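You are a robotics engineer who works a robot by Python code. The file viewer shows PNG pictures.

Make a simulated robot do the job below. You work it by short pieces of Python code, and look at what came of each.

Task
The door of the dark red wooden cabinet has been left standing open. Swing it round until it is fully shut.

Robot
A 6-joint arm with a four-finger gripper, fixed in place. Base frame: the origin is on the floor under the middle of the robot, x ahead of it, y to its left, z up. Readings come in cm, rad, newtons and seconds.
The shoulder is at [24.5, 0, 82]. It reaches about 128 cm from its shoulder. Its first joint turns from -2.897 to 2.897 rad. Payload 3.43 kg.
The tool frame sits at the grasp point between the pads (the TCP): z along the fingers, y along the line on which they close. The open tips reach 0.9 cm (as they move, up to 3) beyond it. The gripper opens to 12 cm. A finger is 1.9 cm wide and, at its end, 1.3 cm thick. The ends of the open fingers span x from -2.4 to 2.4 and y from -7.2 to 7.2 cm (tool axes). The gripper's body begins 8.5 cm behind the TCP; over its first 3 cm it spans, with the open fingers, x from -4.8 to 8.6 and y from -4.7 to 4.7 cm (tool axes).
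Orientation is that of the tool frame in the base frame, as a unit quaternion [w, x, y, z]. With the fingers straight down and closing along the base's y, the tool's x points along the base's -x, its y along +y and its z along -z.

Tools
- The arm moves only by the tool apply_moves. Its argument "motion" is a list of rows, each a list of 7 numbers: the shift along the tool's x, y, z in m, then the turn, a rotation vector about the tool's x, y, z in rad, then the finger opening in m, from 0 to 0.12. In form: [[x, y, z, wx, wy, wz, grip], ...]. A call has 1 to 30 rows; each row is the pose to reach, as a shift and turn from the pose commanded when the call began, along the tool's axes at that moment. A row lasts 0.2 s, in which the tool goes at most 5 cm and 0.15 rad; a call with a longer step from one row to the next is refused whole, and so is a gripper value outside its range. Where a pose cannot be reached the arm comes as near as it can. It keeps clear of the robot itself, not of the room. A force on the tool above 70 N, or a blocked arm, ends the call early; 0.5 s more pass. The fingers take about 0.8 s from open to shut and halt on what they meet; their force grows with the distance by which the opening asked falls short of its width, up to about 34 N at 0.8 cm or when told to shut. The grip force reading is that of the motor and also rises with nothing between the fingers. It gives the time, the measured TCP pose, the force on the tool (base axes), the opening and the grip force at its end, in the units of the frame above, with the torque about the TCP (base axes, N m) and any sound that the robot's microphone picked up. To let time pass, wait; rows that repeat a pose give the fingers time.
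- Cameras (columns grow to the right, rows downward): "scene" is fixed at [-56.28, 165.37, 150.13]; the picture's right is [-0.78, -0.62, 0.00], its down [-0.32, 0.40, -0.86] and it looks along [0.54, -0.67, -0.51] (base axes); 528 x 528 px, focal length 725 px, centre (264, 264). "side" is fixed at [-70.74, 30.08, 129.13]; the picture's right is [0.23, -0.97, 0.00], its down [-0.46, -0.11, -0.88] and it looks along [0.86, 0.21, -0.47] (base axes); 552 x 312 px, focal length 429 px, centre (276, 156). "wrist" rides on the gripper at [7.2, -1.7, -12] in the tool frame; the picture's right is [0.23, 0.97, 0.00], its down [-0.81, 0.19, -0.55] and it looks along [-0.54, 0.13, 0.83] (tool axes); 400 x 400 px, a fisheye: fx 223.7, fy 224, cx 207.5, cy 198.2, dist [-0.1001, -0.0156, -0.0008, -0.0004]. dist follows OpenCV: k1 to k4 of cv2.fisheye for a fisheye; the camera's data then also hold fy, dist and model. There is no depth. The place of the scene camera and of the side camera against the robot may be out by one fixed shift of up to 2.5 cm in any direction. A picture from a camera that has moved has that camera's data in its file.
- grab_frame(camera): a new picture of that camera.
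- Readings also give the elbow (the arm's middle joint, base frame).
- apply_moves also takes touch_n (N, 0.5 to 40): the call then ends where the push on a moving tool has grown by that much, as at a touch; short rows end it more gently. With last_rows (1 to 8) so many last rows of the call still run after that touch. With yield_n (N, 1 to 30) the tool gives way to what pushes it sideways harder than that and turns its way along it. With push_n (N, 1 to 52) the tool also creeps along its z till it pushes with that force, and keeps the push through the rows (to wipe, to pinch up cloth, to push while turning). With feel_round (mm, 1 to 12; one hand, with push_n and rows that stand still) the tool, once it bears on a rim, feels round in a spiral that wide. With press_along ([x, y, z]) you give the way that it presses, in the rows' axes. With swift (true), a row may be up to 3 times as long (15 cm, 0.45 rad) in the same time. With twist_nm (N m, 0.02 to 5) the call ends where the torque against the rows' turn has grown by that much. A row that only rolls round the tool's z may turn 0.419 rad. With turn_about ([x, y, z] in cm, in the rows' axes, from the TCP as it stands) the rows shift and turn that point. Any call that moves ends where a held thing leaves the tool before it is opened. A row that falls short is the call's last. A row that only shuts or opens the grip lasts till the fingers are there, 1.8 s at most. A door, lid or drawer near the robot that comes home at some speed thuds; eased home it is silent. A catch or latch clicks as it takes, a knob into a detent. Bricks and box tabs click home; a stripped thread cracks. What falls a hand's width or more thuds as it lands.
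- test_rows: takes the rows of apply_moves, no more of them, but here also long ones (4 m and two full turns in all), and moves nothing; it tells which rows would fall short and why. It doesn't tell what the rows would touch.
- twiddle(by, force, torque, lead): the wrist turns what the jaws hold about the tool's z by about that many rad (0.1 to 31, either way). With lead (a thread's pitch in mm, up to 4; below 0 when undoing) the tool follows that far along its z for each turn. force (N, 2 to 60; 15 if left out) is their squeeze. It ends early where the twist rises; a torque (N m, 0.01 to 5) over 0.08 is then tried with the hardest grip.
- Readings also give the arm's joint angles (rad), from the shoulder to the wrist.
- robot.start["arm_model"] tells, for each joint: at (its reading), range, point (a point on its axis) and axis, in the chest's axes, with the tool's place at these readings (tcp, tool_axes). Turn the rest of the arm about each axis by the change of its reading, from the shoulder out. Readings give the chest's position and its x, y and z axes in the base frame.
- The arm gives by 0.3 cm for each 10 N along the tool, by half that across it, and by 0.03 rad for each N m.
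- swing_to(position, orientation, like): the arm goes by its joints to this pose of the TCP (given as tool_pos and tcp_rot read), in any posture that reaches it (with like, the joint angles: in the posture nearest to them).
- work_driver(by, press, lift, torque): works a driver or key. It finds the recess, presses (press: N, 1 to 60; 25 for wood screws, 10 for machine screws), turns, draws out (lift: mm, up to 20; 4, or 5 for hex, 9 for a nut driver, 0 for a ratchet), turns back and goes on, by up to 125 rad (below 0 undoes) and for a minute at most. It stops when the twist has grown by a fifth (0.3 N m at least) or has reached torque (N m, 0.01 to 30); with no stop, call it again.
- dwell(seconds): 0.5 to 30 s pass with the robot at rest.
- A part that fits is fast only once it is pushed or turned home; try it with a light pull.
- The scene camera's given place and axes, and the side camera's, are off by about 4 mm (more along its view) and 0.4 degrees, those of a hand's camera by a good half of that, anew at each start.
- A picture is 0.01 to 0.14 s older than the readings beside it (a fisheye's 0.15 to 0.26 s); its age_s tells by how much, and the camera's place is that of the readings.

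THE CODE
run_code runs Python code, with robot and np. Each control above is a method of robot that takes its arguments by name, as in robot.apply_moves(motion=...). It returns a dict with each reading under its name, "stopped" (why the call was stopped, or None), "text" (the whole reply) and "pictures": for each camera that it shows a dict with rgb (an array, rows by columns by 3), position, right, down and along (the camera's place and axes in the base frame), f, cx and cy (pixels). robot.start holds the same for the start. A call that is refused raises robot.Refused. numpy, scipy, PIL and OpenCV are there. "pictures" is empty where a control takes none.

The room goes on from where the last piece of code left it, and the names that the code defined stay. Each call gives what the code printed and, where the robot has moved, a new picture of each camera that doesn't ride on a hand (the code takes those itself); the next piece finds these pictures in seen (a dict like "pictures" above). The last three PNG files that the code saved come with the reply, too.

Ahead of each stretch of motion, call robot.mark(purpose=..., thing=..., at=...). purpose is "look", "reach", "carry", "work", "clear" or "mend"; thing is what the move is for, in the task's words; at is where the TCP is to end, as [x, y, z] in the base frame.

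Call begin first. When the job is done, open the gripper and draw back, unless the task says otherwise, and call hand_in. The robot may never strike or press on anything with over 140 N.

Request:
begin()

```text
The code runs in /workdir/runs/start0.
time_s: 0.0
tool_pos: [9.42, 51.75, 81.73]
tcp_rot: [0.0, -0.001, 1.0, 0.001]
force: [-0.2, -0.7, -0.2]
wrist_torque: [0.01, -0.01, 0.0]
grip_width: 11.97
grip_force: 0.1
joint angles: [-1.878, 0.157, 0.0, 2.171, -0.012, 1.573, 1.88]
elbow: [22.14, 7.34, 131.44]
chest position: [25.75, 0.03, 81.61]
chest axes: [[0.9999, 0.0, -0.0132], [0.0, 1.0, -0.0001], [0.0132, 0.0001, 0.9999]]
at 0 s; pictures: scene, side
```

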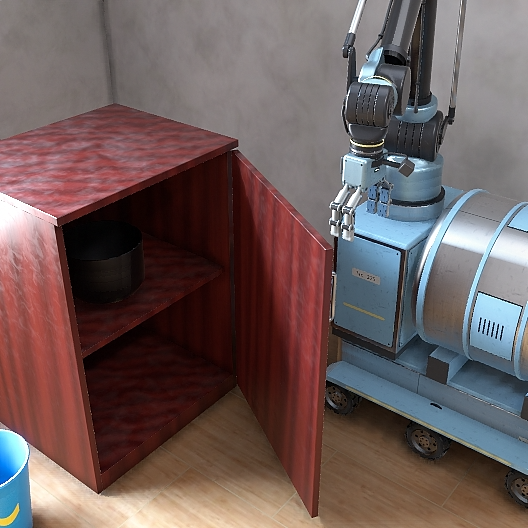

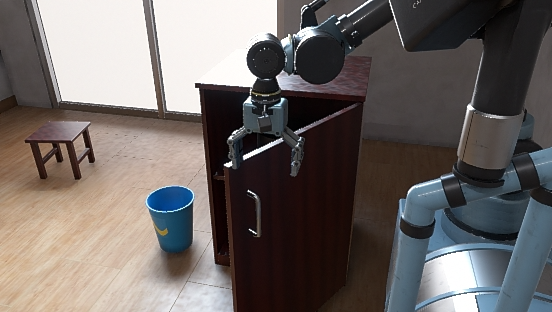

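```python
from PIL import Image
import cv2
s=robot.start
print({k:v for k,v in s.items() if k not in('pictures',)})
for k,p in s['pictures'].items():
    print(k,{a:b for a,b in p.items() if a!='rgb'})
w=robot.grab_frame(camera='wrist')
print(w['text'])
for k,p in w['pictures'].items():
    print(k,{a:b for a,b in p.items() if a!='rgb'})
def save(p,name,sc=2,box=None):
    im=Image.fromarray(p['rgb'] if isinstance(p,dict) else p)
    if box: im=im.crop(box)
    im=im.resize((int(im.width*sc),int(im.height*sc)),Image.BICUBIC); im.save(name)
save(s['pictures']['scene'],'a.png',2);save(s['pictures']['side'],'b.png',2.5);save(w['pictures']['wrist'],'c.png',2)
```

```text
{'stopped': None, 'text': 'time_s: 0.0\ntool_pos: [9.42, 51.75, 81.73]\ntcp_rot: [0.0, -0.001, 1.0, 0.001]\nforce: [-0.2, -0.7, -0.2]\nwrist_torque: [0.01, -0.01, 0.0]\ngrip_width: 11.97\ngrip_force: 0.1\njoint angles: [-1.878, 0.157, 0.0, 2.171, -0.012, 1.573, 1.88]\nelbow: [22.14, 7.34, 131.44]\nchest position: [25.75, 0.03, 81.61]\nchest axes: [[0.9999, 0.0, -0.0132], [0.0, 1.0, -0.0001], [0.0132, 0.0001, 0.9999]]', 'time_s': 0.0, 'tool_pos': [9.42, 51.75, 81.73], 'tcp_rot': [0.0, -0.001, 1.0, 0.001], 'force': [-0.2, -0.7, -0.2], 'wrist_torque': [0.01, -0.01, 0.0], 'grip_width': 11.97, 'grip_force': 0.1, 'joint angles': [-1.878, 0.157, 0.0, 2.171, -0.012, 1.573, 1.88], 'elbow': [22.14, 7.34, 131.44], 'chest position': [25.75, 0.03, 81.61], 'chest axes': [[0.9999, 0.0, -0.0132], [0.0, 1.0, -0.0001], [0.0132, 0.0001, 0.9999]], 'arm_model': {'at': [-1.87832, 0.15743, 0.0, 2.17119, -0.01257, 1.57237, 1.87885], 'range': [[-2.86234, 2.86234], [-0.90757, 1.46608], [0.0, 0.0], [0.48869, 2.9147], [-2.86234, 2.86234], [-2.00713, 2.00713], [-3.00197, 3.00197]], 'point': [[-0.87, 0.0, -15.66], [-1.08, 0.0, 0.34], [-1.99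, 2.23, 15.09], [-4.09, 7.43, 49.51], [-14.8, 42.18, 24.41], [-17.82, 51.71, 24.37], [-17.66, 51.72, 17.87]], 'axis': [[0.0132, 0.0001, -0.9999], [0.0, 0.0, 0.0], [0.0, 0.0, 0.0], [0.0, 0.0, 0.0], [-0.3027, 0.9531, -0.0039], [-0.9528, -0.3027, -0.0252], [0.0256, 0.0024, -0.9997]], 'slides': [False, False, False, False, False, False, False], 'tcp': [-17.2, 51.77, 0.08], 'tool_axes': [[-0.9997, 0.0007, -0.0256], [0.0006, 1.0, 0.0024], [0.0256, 0.0024, -0.9997]]}}
scene {'position': array([-56.28, 165.37, 150.13]), 'right': array([-0.7823, -0.6229,  0.    ]), 'down': array([-0.3156,  0.3963, -0.8622]), 'along': array([ 0.537 , -0.6745, -0.5067]), 'f': 725.3, 'cx': 264.0, 'cy': 264.0, 'age_s': 0.105}
wrist {'position': array([ 2.34, 49.97, 93.84]), 'right': array([-0.2281,  0.9736,  0.0026]), 'down': array([0.8121, 0.1888, 0.5521]), 'along': array([ 0.537 ,  0.128 , -0.8338]), 'f': 223.7, 'cx': 207.5, 'cy': 198.2, 'fy': 224.0, 'dist': array([-0.1001, -0.0156, -0.0008, -0.0004]), 'model': 'fisheye', 'age_s': 0.172}
side {'position': array([-70.74,  30.08, 129.13]), 'right': array([ 0.2345, -0.9721,  0.    ]), 'down': array([-0.4587, -0.1107, -0.8817]), 'along': array([ 0.8571,  0.2068, -0.4719]), 'f': 428.6, 'cx': 276.0, 'cy': 156.0, 'age_s': 0.11}
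taken
wrist {'position': array([ 2.34, 49.97, 93.84]), 'right': array([-0.2281,  0.9736,  0.0026]), 'down': array([0.8121, 0.1888, 0.5521]), 'along': array([ 0.537 ,  0.128 , -0.8338]), 'f': 223.7, 'cx': 207.5, 'cy': 198.2, 'fy': 224.0, 'dist': array([-0.1001, -0.0156, -0.0008, -0.0004]), 'model': 'fisheye', 'age_s': 0.172}
at 0 s; pictures: a.png, b.png, c.png
```

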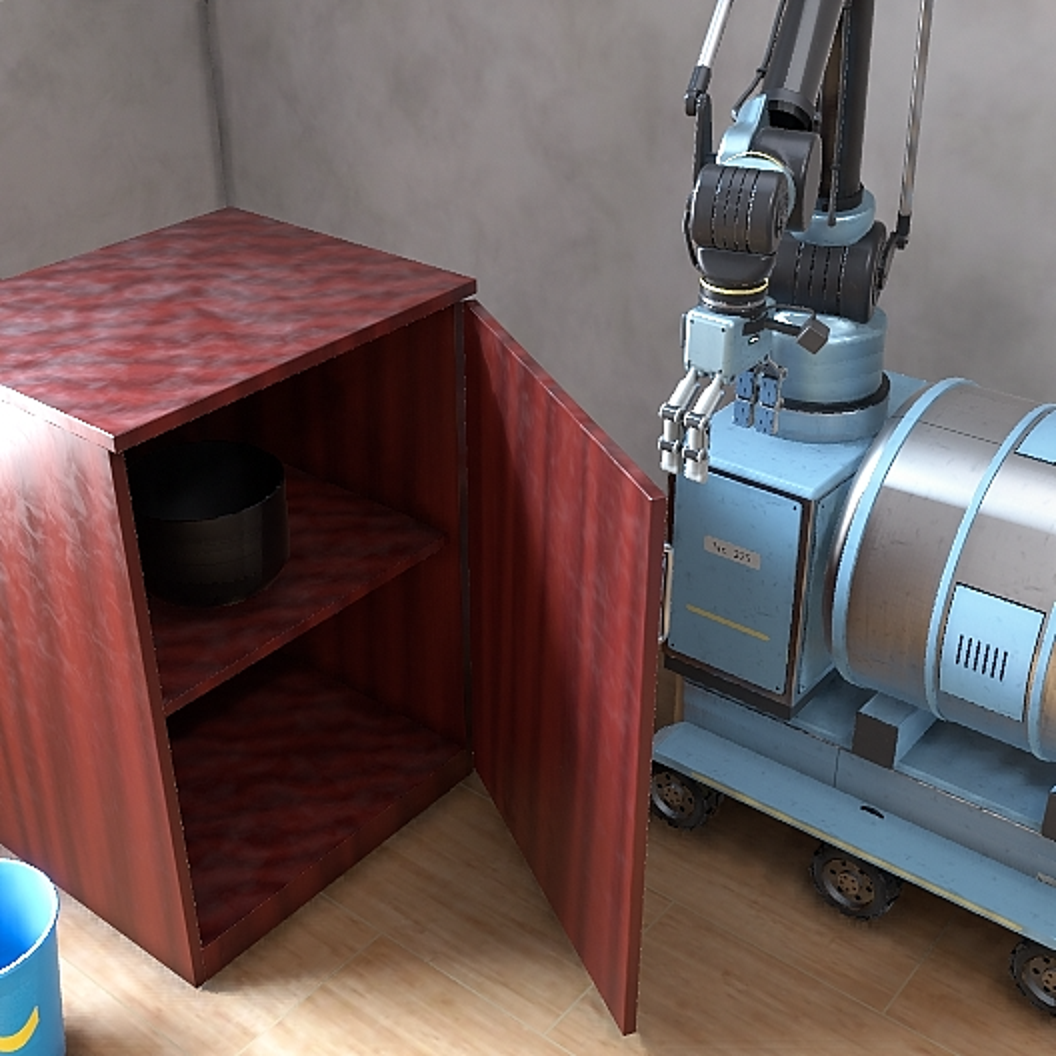

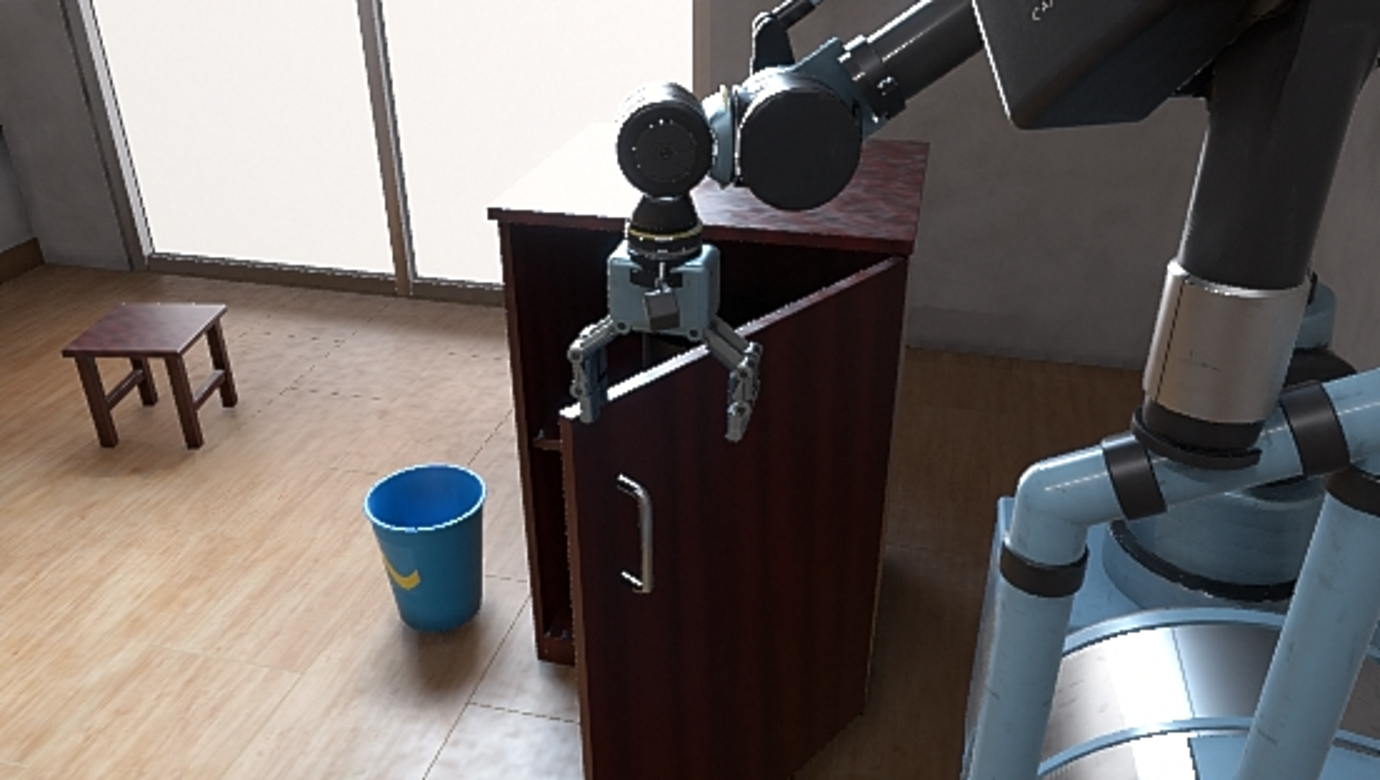

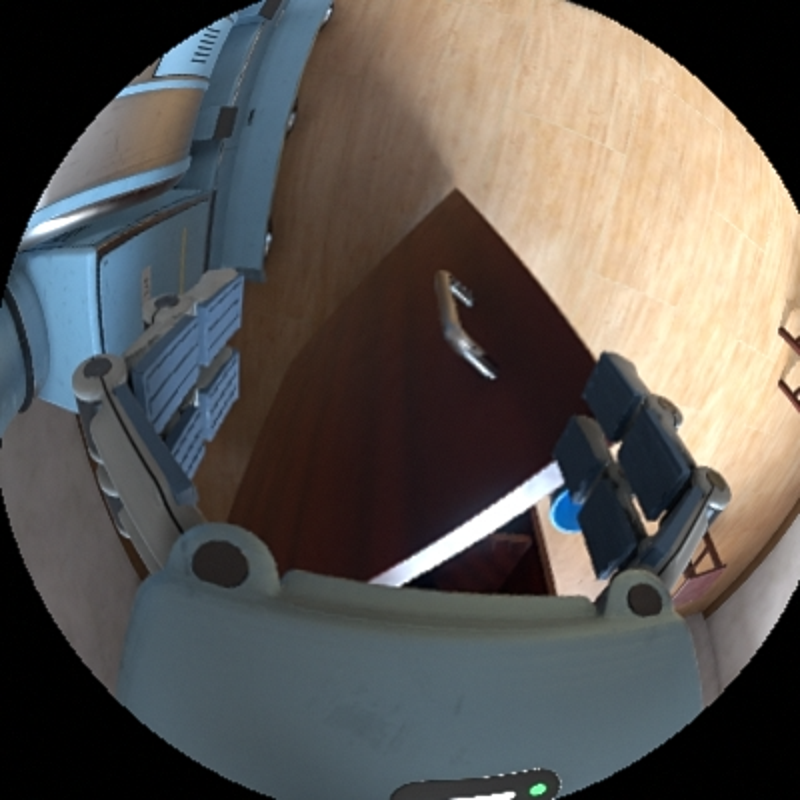

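```python
P=s['pictures']; SC=P['scene']; SD=P['side']; WR=w['pictures']['wrist']
def ray(p,u,v):
    if p.get('model')=='fisheye':
        K=np.array([[p['f'],0,p['cx']],[0,p['fy'],p['cy']],[0,0,1]])
        x,y=cv2.fisheye.undistortPoints(np.array([[[u,v]]],float),K,np.array(p['dist'],float))[0,0]
    else:
        x=(u-p['cx'])/p['f'];y=(v-p['cy'])/p['f']
    d=p['along']+x*p['right']+y*p['down']
    return np.array(p['position']),d/np.linalg.norm(d)
def proj(p,X):
    d=np.array(X,float)-p['position'];c=np.array([d@p['right'],d@p['down'],d@p['along']])
    if p.get('model')=='fisheye':
        r=np.hypot(c[0],c[1]);th=np.arctan2(r,c[2]);k=p['dist']
        td=th*(1+k[0]*th**2+k[1]*th**4+k[2]*th**6+k[3]*th**8)
        return np.array([p['cx']+p['f']*td*c[0]/r,p['cy']+p['fy']*td*c[1]/r])
    return np.array([p['cx']+p['f']*c[0]/c[2],p['cy']+p['f']*c[1]/c[2]])
def tri(*rs):
    A=np.zeros((3,3));b=np.zeros(3)
    for o,d in rs:
        M=np.eye(3)-np.outer(d,d);A+=M;b+=M@o
    X=np.linalg.solve(A,b)
    return X.round(2),[round(float(np.linalg.norm(np.cross(X-o,d))),2) for o,d in rs]
def onz(r,z): o,d=r; return (o+d*(z-o[2])/d[2]).round(2)
a=lambda u,v:ray(SC,u/2,v/2); b=lambda u,v:ray(SD,u/2.5,v/2.5); c=lambda u,v:ray(WR,u/2,v/2)
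print('top FL',tri(a(114,436),b(488,208)))
print('top FR',tri(a(475,280),b(914,241)))
print('top BR',tri(a(230,208),b(929,142)))
print('door top in',tri(a(652,500),b(559,411)))
print('door top out',tri(a(665,497),b(573,418)))
print('door top hinge',tri(a(476,300),b(905,258)))
print('cab bot FL',tri(a(197,987),b(538,658)),onz(a(197,987),0),onz(b(538,658),0))
print('door bot',tri(a(636,1032),c(456,187)))
print('handle top root',tri(b(620,480),c(492,376)))
print('handle bot root',tri(b(623,577),c(470,302)))
print('handle top',tri(b(644,494),c(452,332),a(668,548)))
print('handle bot',tri(b(647,590),c(442,274),a(665,640)))
save(SC,'a.png',6,(200,120,360,280));save(SD,'b.png',5,(180,60,390,312))
```

```text
top FL (array([57.94, 88.92, 83.25]), [0.63, 0.63])
top FR (array([58.03, 32.51, 83.28]), [0.5, 0.5])
top BR (array([104.29,  32.69,  83.43]), [0.45, 0.45])
door top in (array([10.51, 62.03, 80.98]), [0.31, 0.31])
door top out (array([10.  , 60.49, 80.77]), [0.35, 0.35])
door top hinge (array([57.18, 33.39, 81.17]), [0.39, 0.39])
cab bot FL (array([60.06, 88.32,  2.06]), [0.48, 0.48]) [62.29 86.99  0.  ] [61.5 89.2  0. ]
door bot (array([ 9.8 , 60.33,  5.07]), [0.34, 0.34])
handle top root (array([14.45, 57.68, 71.22]), [0.08, 0.08])
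handle bot root (array([14.39, 57.7 , 59.25]), [0.1, 0.1])
handle top (array([12.65, 54.69, 71.26]), [0.1, 0.44, 0.47])
handle bot (array([12.6 , 54.67, 59.7 ]), [0.13, 0.15, 0.27])
at 0 s; pictures: a.png, b.png
```

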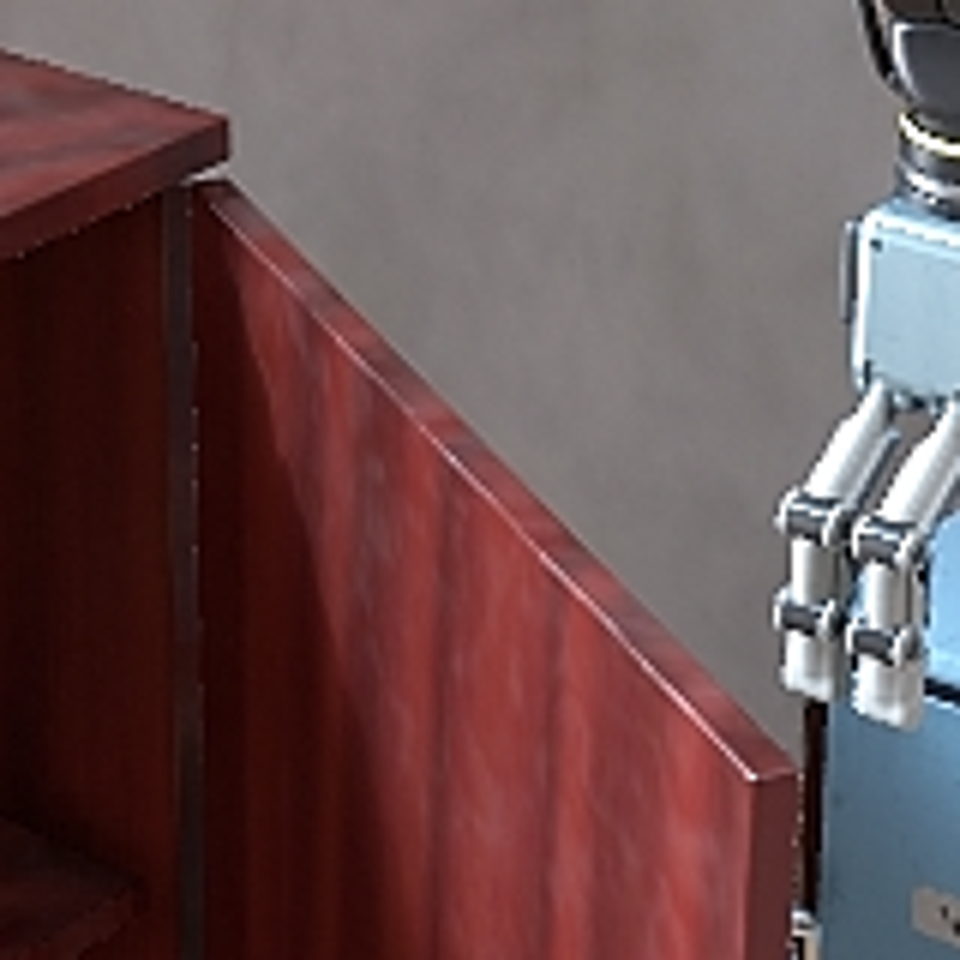

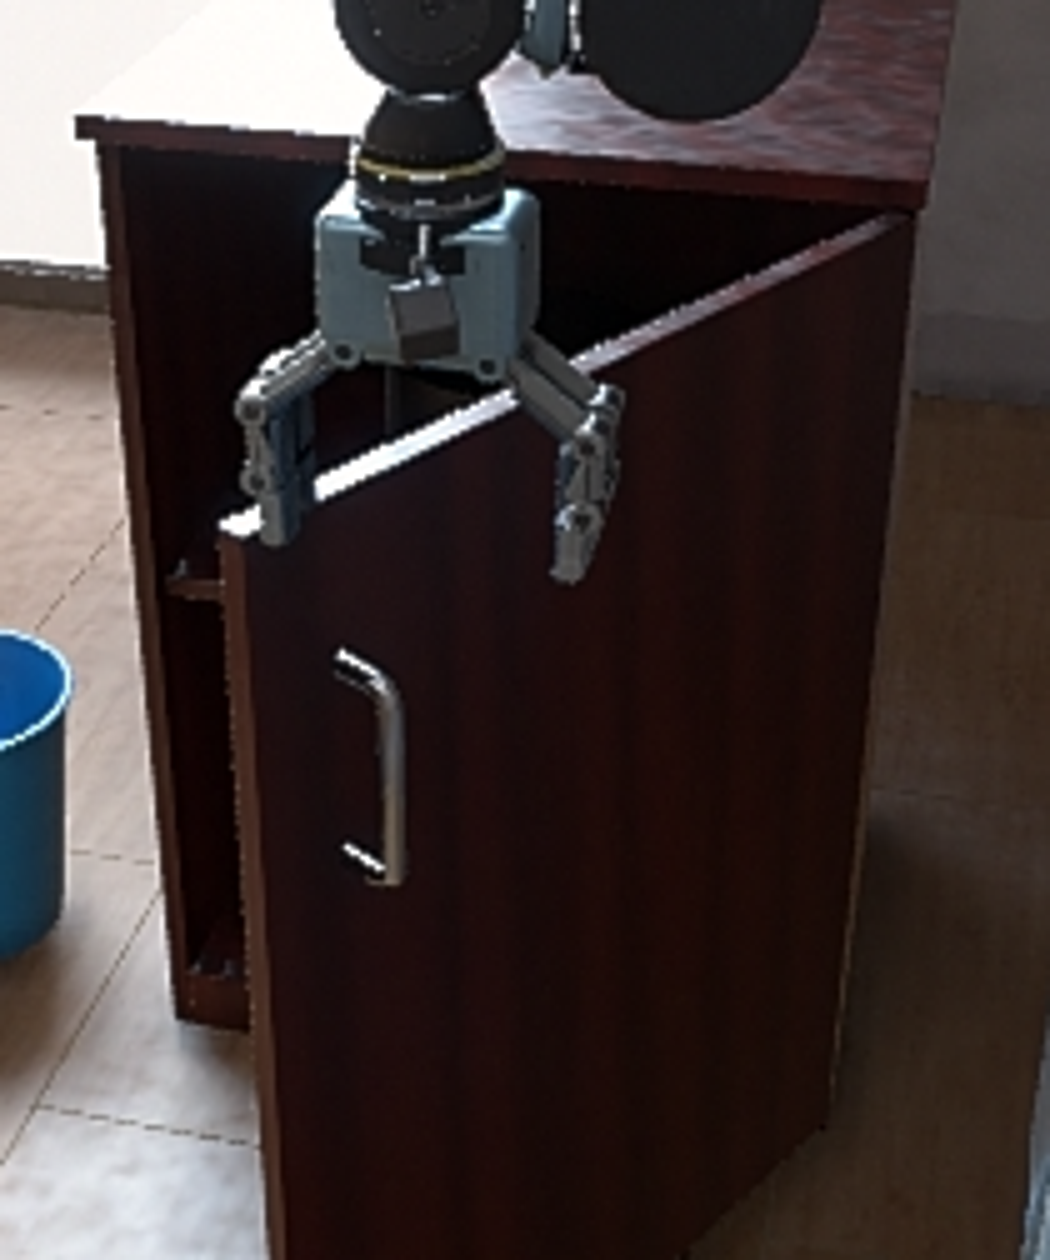

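```python
from scipy.spatial.transform import Rotation as Rot, Slerp
from PIL import ImageDraw
def Rq(q): return Rot.from_quat([q[1],q[2],q[3],q[0]])
p0=np.array(s['tool_pos']);R0=Rq(s['tcp_rot'])
def over(p,pts,name,sc,box):
    im=Image.fromarray(p['rgb']).crop(box);im=im.resize((im.width*sc,im.height*sc),Image.BICUBIC);d=ImageDraw.Draw(im)
    for X in pts:
        u,v=(proj(p,X)-box[:2])*sc;d.ellipse([u-3,v-3,u+3,v+3],outline=(0,255,0))
    im.save(name)
pts=[p0+R0.apply([x,y,0.9]) for x in(-2.4,2.4) for y in(-7.2,-6,6,7.2)]+[p0+R0.apply([7.2,-1.7,-12])]
over(SC,pts,'a.png',8,(310,140,430,260));over(SD,pts,'b.png',8,(210,80,330,200))
H=np.array([58.2,33.3])
def pose(th,off,r=43,z=75,tilt=35):
    t=np.radians(th);d=np.array([-np.sin(t),np.cos(t)]);n=np.array([-np.cos(t),-np.sin(t)])
    xy=H+r*d+off*n
    R=Rot.from_euler('z',t)*Rot.from_euler('y',np.pi-np.radians(tilt))
    return np.array([*xy,z]),R
def rows(pc,Rc,poses,g):
    return [[*(Rc.inv().apply(p-pc)/100),*(Rc.inv()*R).as_rotvec(),g] for p,R in poses]
print(pose(0,3.7)[1].as_matrix().round(2))
ps=[pose(60.5,6.5)]+[pose(t,3.7) for t in (60,50,40,30,20,10,0,-3)]
print(robot.test_rows(motion=rows(p0,R0,ps,0))['text'])
```

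```text
[[-0.82  0.    0.57]
 [ 0.    1.    0.  ]
 [-0.57  0.   -0.82]]
every row is in reach
at 0 s; pictures: scene, side, a.png, b.png
```

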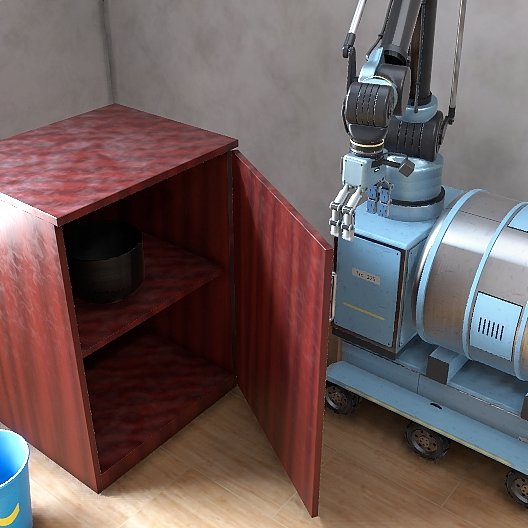

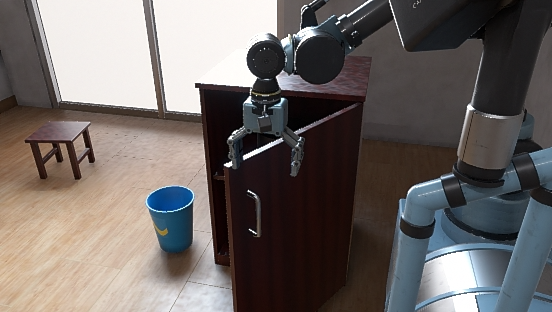

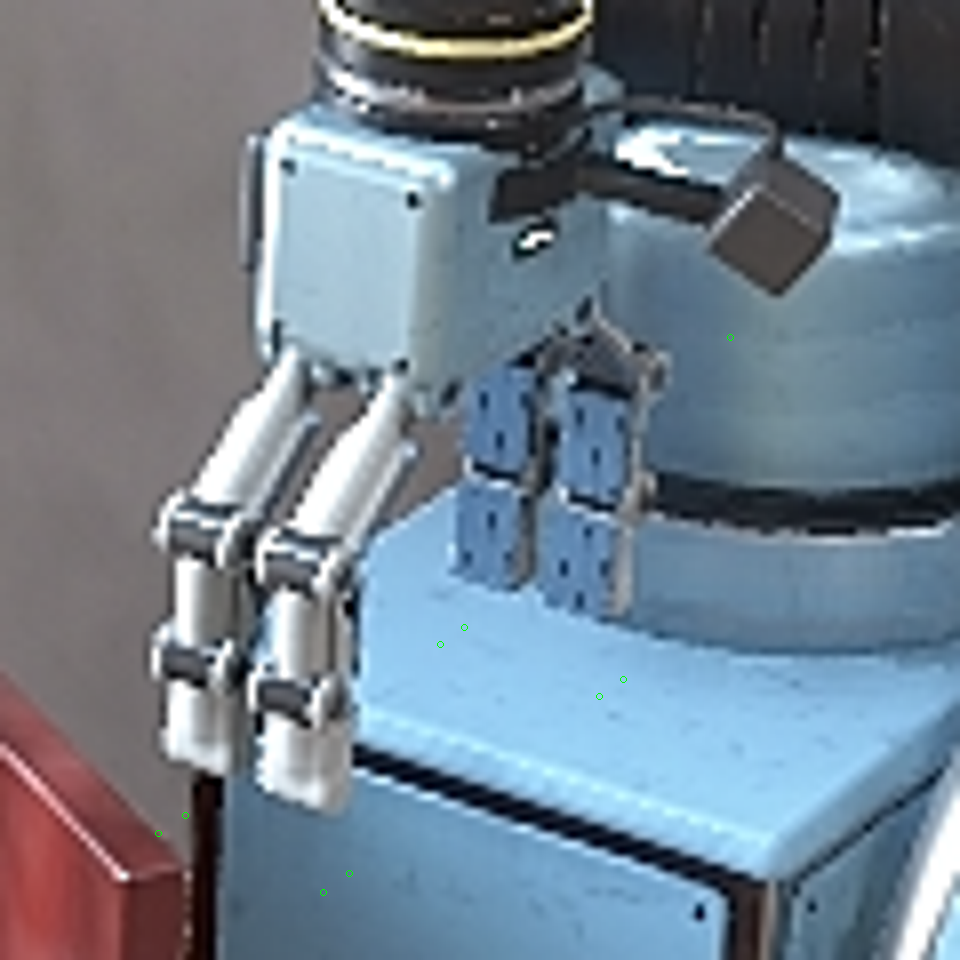

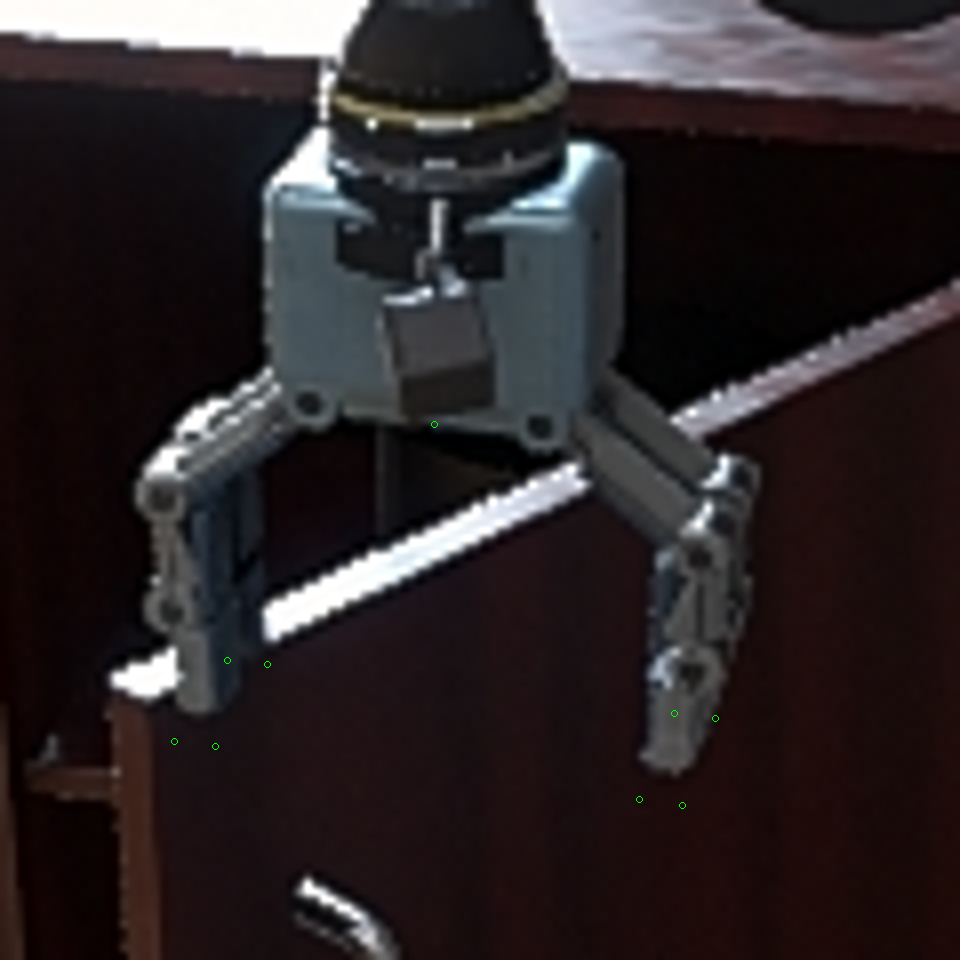

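```python
dSC=2.0*SC['down']-0.15*SC['right']; dSD=0.85*SD['down']-0.05*SD['right']
def fix(p,d): q=dict(p);q['position']=p['position']+d;return q
SC=fix(P['scene'],dSC);SD=fix(P['side'],dSD)
print('top FL',tri(a(114,436),b(488,208)))
print('top FR',tri(a(475,280),b(914,241)))
print('top BR',tri(a(230,208),b(929,142)))
print('door top in',tri(a(651,500),b(559,411)))
print('door top out',tri(a(665,497),b(571,418)))
print('door top hinge out',tri(a(476,300),b(908,257)))
print('door top hinge in',onz(a(463,302),79.8))
print('cab bot FL',tri(a(197,987),b(538,658)),onz(a(197,987),0),onz(b(538,658),0))
print('door bot',tri(a(636,1032),c(456,187)))
print('handle top root',tri(b(620,480),c(492,376)))
print('handle top',tri(b(644,494),c(452,332),a(668,548)))
print('wrist top edge',[onz(c(*uv),79.6) for uv in [(555,462),(370,581),(562,484),(400,586)]])
```

```text
top FL (array([58.17, 89.36, 81.71]), [0.09, 0.09])
top FR (array([58.32, 32.58, 81.7 ]), [0.05, 0.05])
top BR (array([104.8 ,  32.75,  81.87]), [0.11, 0.11])
door top in (array([10.66, 62.4 , 79.33]), [0.19, 0.19])
door top out (array([ 9.96, 60.97, 79.22]), [0.13, 0.13])
door top hinge out (array([57.78, 33.13, 79.51]), [0.26, 0.26])
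door top hinge in [57.66 35.75 79.8 ]
cab bot FL (array([6.036e+01, 8.881e+01, 2.000e-02]), [0.03, 0.03]) [60.41 88.78  0.  ] [60.33 88.81  0.  ]
door bot (array([ 9.87, 60.58,  2.39]), [0.19, 0.19])
handle top root (array([15.3 , 58.12, 69.63]), [0.0, 0.0])
handle top (array([13.05, 54.97, 69.52]), [0.32, 0.16, 0.25])
wrist top edge [array([13.53, 59.09, 79.6 ]), array([24.83, 52.55, 79.6 ]), array([14.78, 60.09, 79.6 ]), array([24.93, 54.38, 79.6 ])]
at 0 s; pictures: none, as the robot has not moved
```

```python
H=np.array([58.3,33.0])
p1,R1=pose(60,5.5,z=74)
N=13;sl=Slerp([0,1],Rot.concatenate([R0,R1]))
sm=lambda u:u*u*(3-2*u)
nn=np.array([-0.5,-0.866,0])
ps=[]
for i in range(1,N+1):
    u=sm(i/N);ps.append((p0+(p1-p0)*u+nn*2.0*np.sin(np.pi*u),sl(u)))
m=rows(p0,R0,ps,0.0)
print(np.linalg.norm(np.diff(np.array([[0]*7]+m)[:,3:6],axis=0),axis=1).max())
robot.mark(purpose='reach',thing='door of the dark red wooden cabinet',at=p1.round(1).tolist())
r=robot.apply_moves(motion=m);print(r['text']);pc,Rc=p1,R1
w=robot.grab_frame(camera='wrist');save(w['pictures']['wrist'],'c.png',2);print(p1,R1.as_quat())
```

```text
0.13768434133711077
time_s: 3.6
tool_pos: [18.15, 49.64, 74.15]
tcp_rot: [0.26, -0.476, 0.827, 0.15]
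force: [0.1, 0.7, 0.5]
wrist_torque: [0.01, -0.01, -0.03]
grip_width: 0.01
grip_force: 28.6
joint angles: [-1.939, 0.131, 0.0, 2.571, -0.51, 1.21, 0.988]
elbow: [22.24, 6.28, 131.53]
joints allow a turn about the tool's z of: [1.92, -3.84]
chest position: [25.71, 0.03, 81.61]
chest axes: [[0.9999, 0.0, -0.0132], [0.0, 1.0, 0.0], [0.0132, 0.0, 0.9999]]
[18.31090764 49.73686028 74.        ] [-0.47685848  0.82594311  0.1503529   0.26041886]
at 4 s; pictures: scene, side, c.png
```

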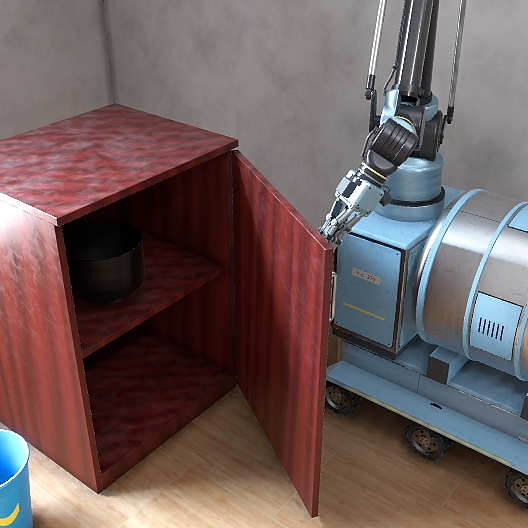

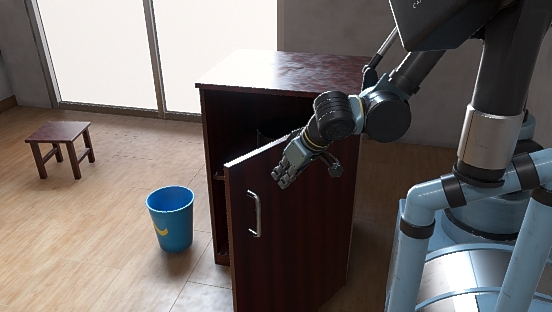

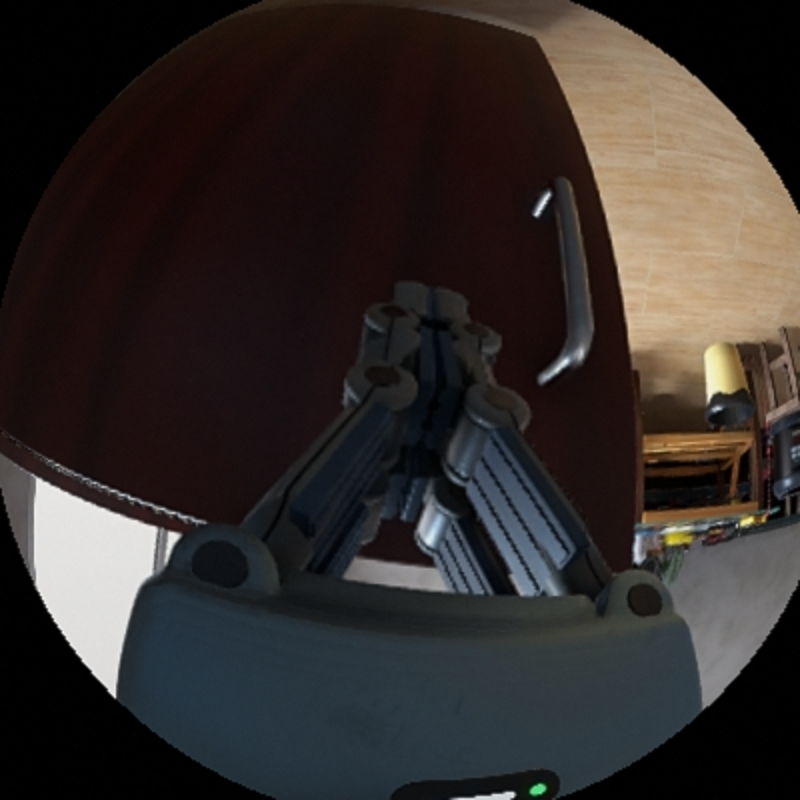

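```python
N=30
v=np.interp(np.arange(N),[0,3,8,16,29],[0.2,0.45,1,1,0.12]);u=np.cumsum(v)/v.sum()
L=1.8+np.radians(56)*43
ps=[]
for x in u*L:
    off=5.5-min(x,1.8);th=60-np.degrees(max(x-1.8,0)/43);ps.append(pose(th,off,z=74))
robot.mark(purpose='work',thing='door of the dark red wooden cabinet',at=pose(0,3.7,z=74)[0].round(1).tolist())
r=robot.apply_moves(motion=rows(pc,Rc,ps,0.0));print(r['text']);pc,Rc=ps[-1];print(pc)
w=robot.grab_frame(camera='wrist');save(w['pictures']['wrist'],'c.png',2)
```

```text
time_s: 10.1
tool_pos: [51.61, 75.58, 74.0]
tcp_rot: [0.298, -0.034, 0.954, 0.011]
force: [-0.3, -0.3, 0.3]
wrist_torque: [0.04, 0.01, 0.0]
grip_width: 0.01
grip_force: 27.8
joint angles: [-1.41, 0.656, 0.0, 2.224, -0.607, 1.438, 1.381]
elbow: [29.3, 30.04, 121.58]
joints allow a turn about the tool's z of: [1.571, -4.363]
chest position: [25.72, 0.03, 81.61]
chest axes: [[0.9999, 0.0, -0.0133], [0.0, 1.0, -0.0001], [0.0133, 0.0001, 0.9999]]
[51.60948464 75.63715521 74.        ]
at 10 s; pictures: scene, side, c.png
```

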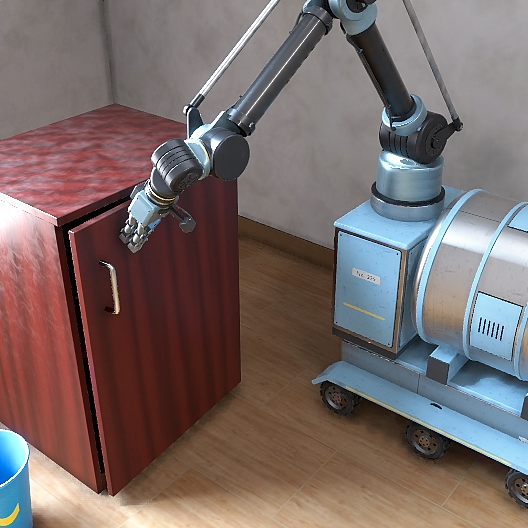

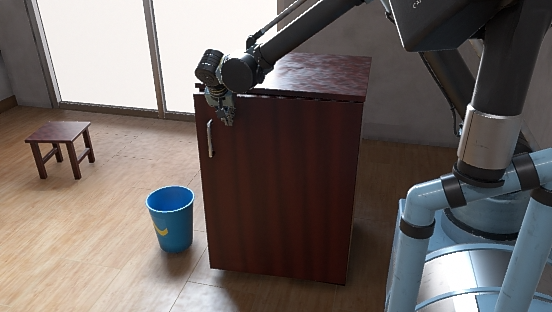

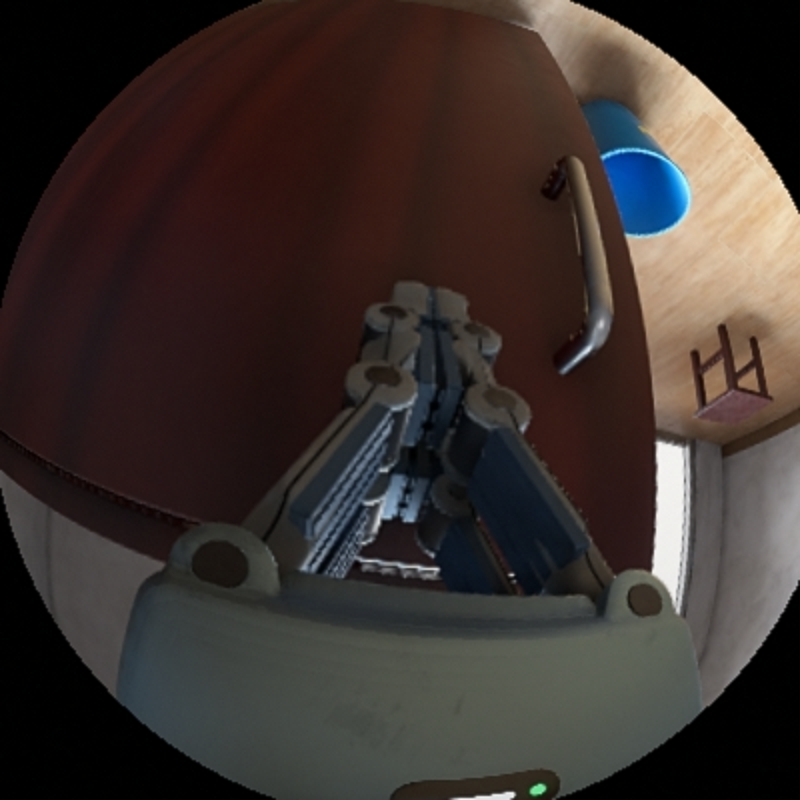

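```python
print(onz(ray(SC,73,233),79.3))
ps=[pose(t,3.7,z=74) for t in np.linspace(4,-1.6,22)[1:]]
r=robot.apply_moves(motion=rows(pc,Rc,ps,0.0),touch_n=10);print(r['text'])
w=robot.grab_frame(camera='wrist');save(w['pictures']['wrist'],'c.png',2)
g=robot.grab_frame(camera='scene');save(g['pictures']['scene'],'a.png',3,(0,120,280,528))
```

```text
[54.47 88.69 79.3 ]
time_s: 14.2
tool_pos: [54.62, 75.92, 74.03]
tcp_rot: [0.298, 0.004, 0.955, 0.001]
force: [-1.2, 0.6, 0.2]
wrist_torque: [-0.01, -0.01, -0.01]
grip_width: 0.01
grip_force: 28.4
joint angles: [-1.375, 0.686, 0.0, 2.197, -0.609, 1.459, 1.419]
elbow: [30.5, 30.89, 120.52]
joints allow a turn about the tool's z of: [1.571, -4.363]
chest position: [25.72, 0.03, 81.61]
chest axes: [[0.9999, 0.0, -0.0132], [0.0, 1.0, -0.0001], [0.0132, 0.0001, 0.9999]]
heard: click
stopped in row 18: the force on the tool changed by as much as was asked; the commanded pose now lies on the row's line, as far along as the tool got
at 14 s; pictures: scene, side, c.png, a.png
```

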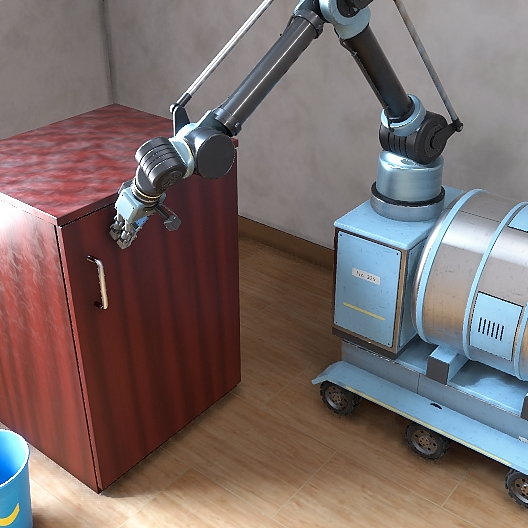

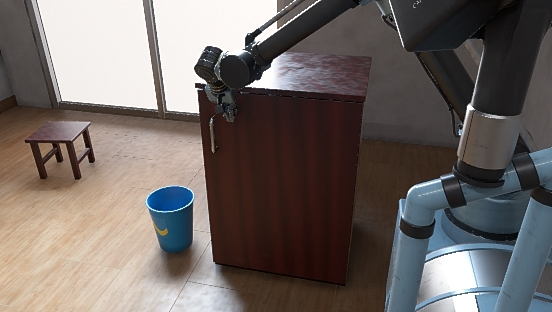

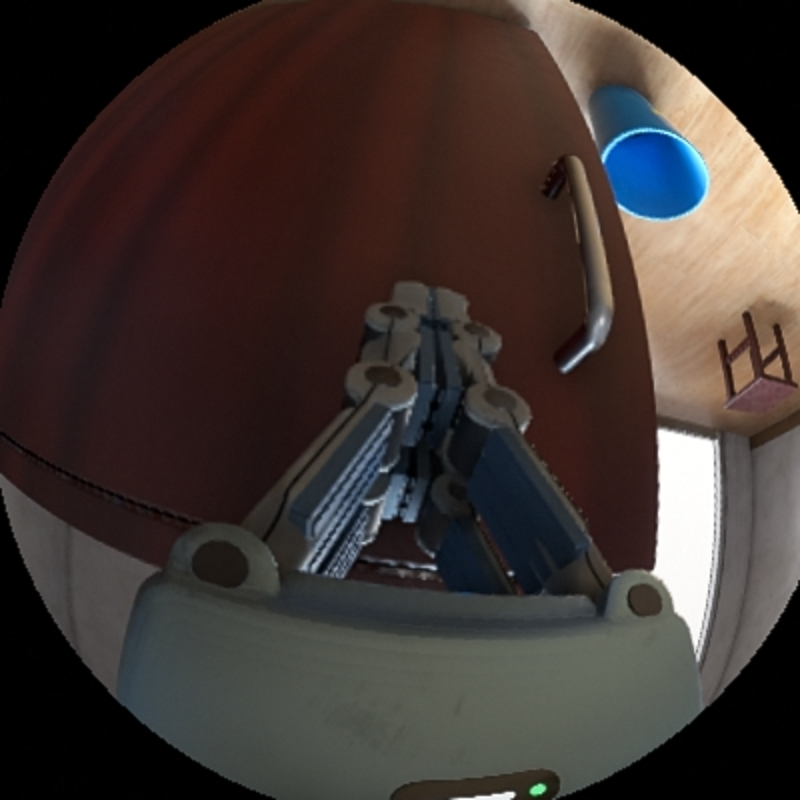

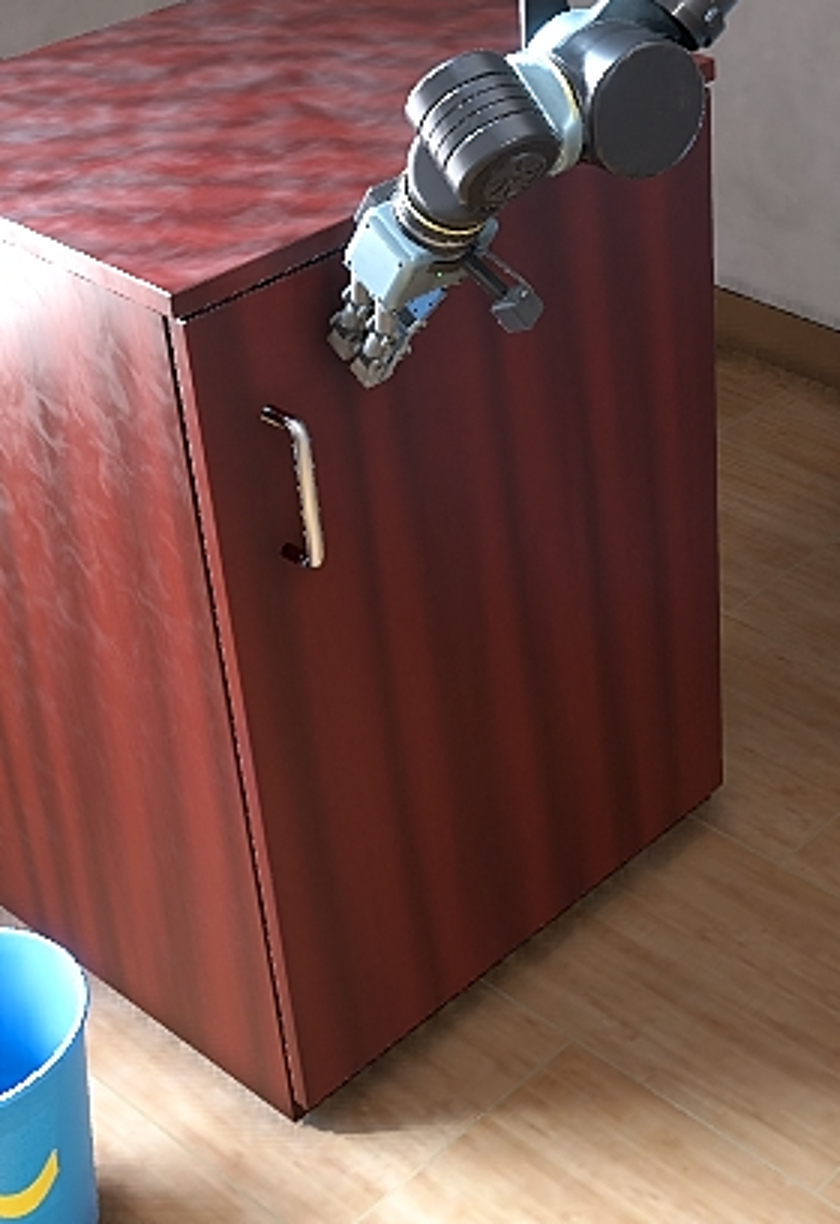

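```python
print('door corner',onz(ray(SC,187/3,120+321/3),79.3))
pc=np.array(r['tool_pos']);Rc=Rq(r['tcp_rot'])
pe=pc+np.array([-15,-3,5]);N=9
m=rows(pc,Rc,[(pc+(pe-pc)*sm(i/N),Rc) for i in range(1,N+1)],0.0)
for i in range(3,N): m[i][6]=0.12
robot.mark(purpose='clear',thing='door of the dark red wooden cabinet',at=pe.round(1).tolist())
r=robot.apply_moves(motion=m);print(r['text'])
g2=robot.grab_frame(camera='scene');save(g2['pictures']['scene'],'a.png',3,(0,120,280,528))
box=(35,200,95,260)
im=np.hstack([x['pictures']['scene']['rgb'][200:260,35:95] for x in (s,g,g2)]);save(im,'b.png',8)
w=robot.grab_frame(camera='wrist');save(w['pictures']['wrist'],'c.png',2)
```

```text
door corner [58.3  88.37 79.3 ]
time_s: 16.4
tool_pos: [39.55, 72.99, 79.02]
tcp_rot: [0.302, 0.007, 0.953, -0.001]
force: [-1.0, -0.1, -0.3]
wrist_torque: [0.05, 0.03, -0.04]
grip_width: 12.01
grip_force: 0.0
joint angles: [-1.574, 0.562, 0.0, 2.168, -0.627, 1.578, 1.585]
elbow: [24.52, 26.75, 123.99]
joints allow a turn about the tool's z of: [1.396, -4.538]
chest position: [25.71, 0.03, 81.61]
chest axes: [[0.9999, 0.0, -0.0132], [0.0, 1.0, -0.0001], [0.0132, 0.0001, 0.9999]]
at 16 s; pictures: scene, side, a.png, b.png, c.png
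```

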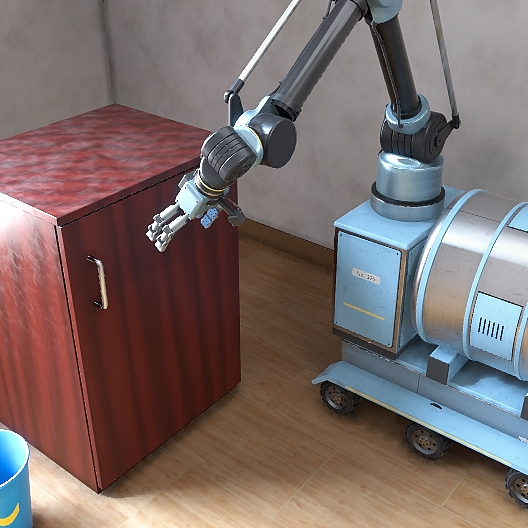

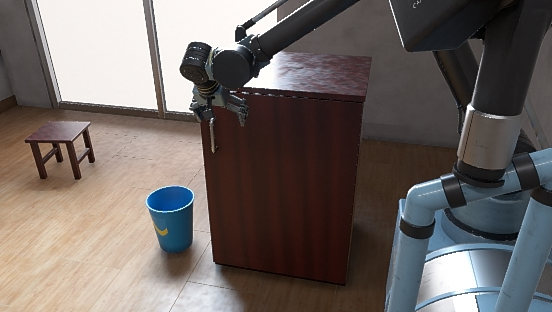

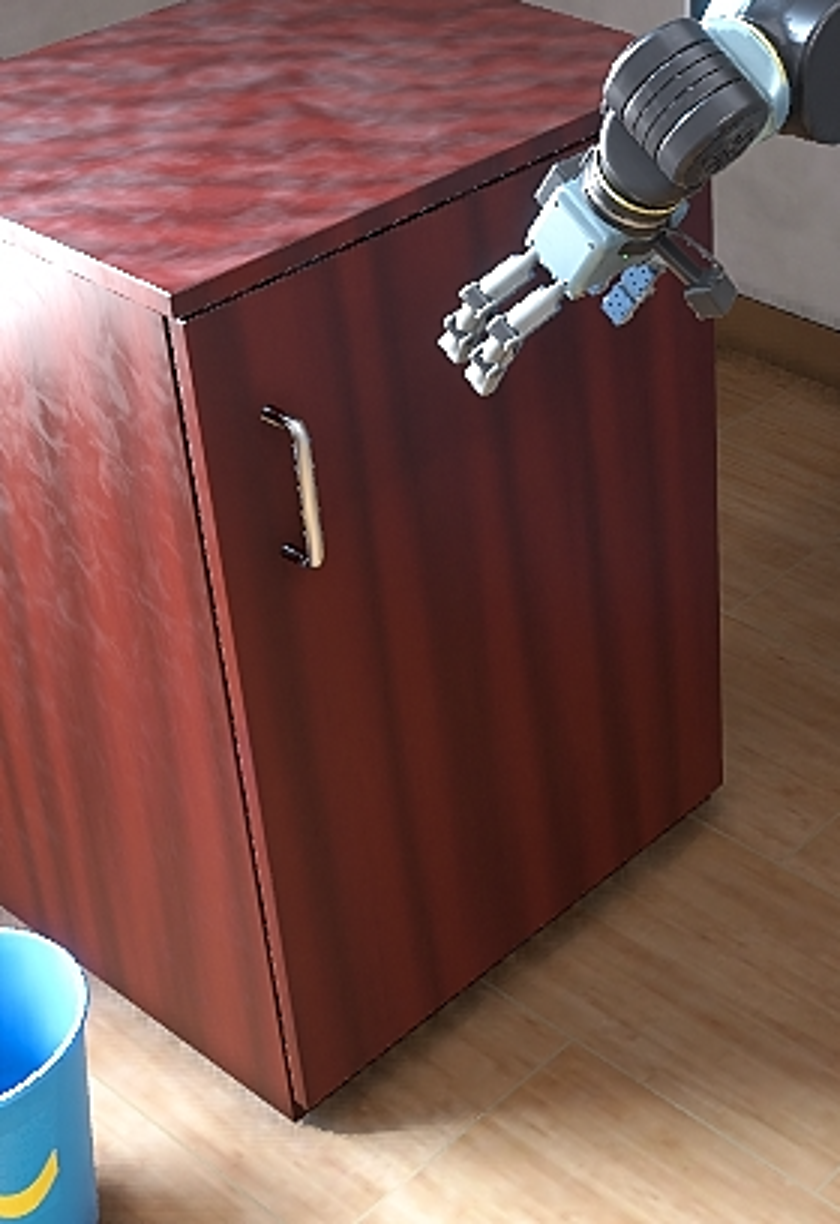

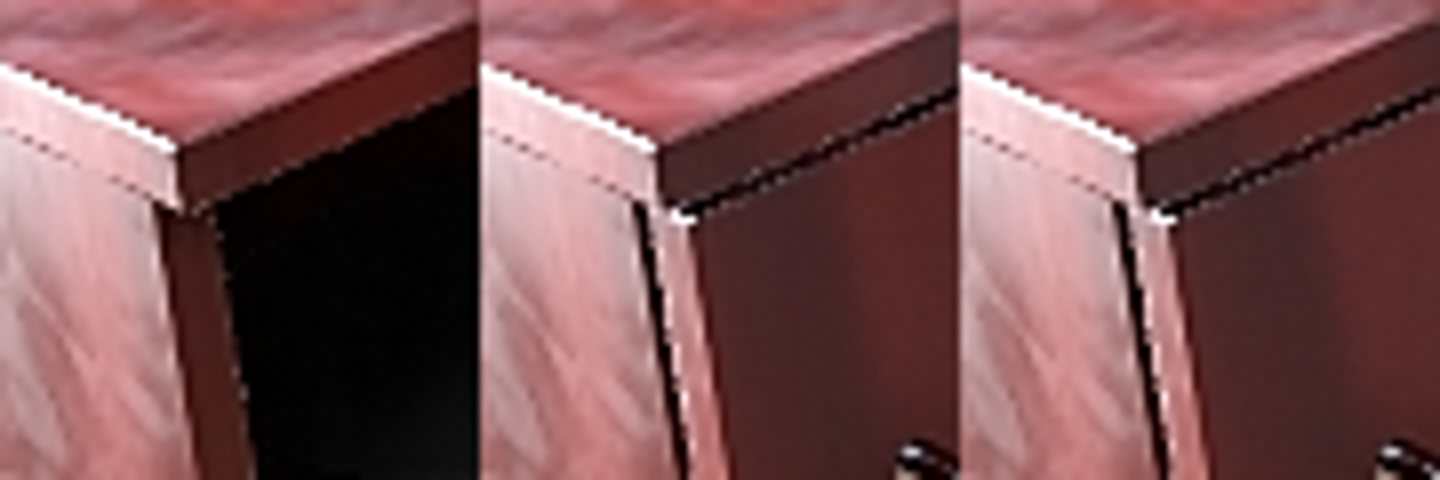

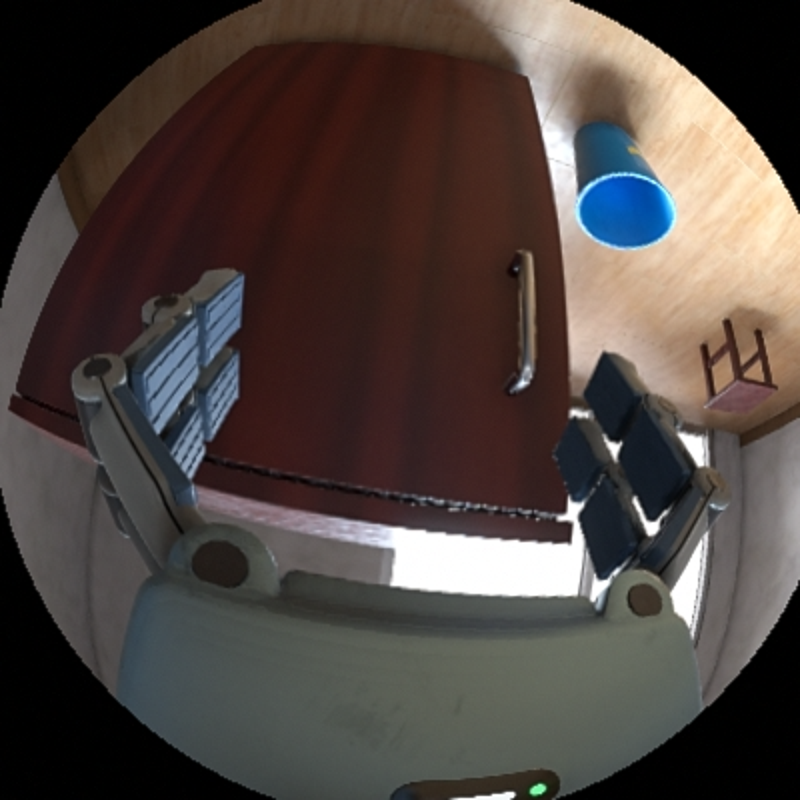

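Request:
hand_in()

```text
Handed in.
```

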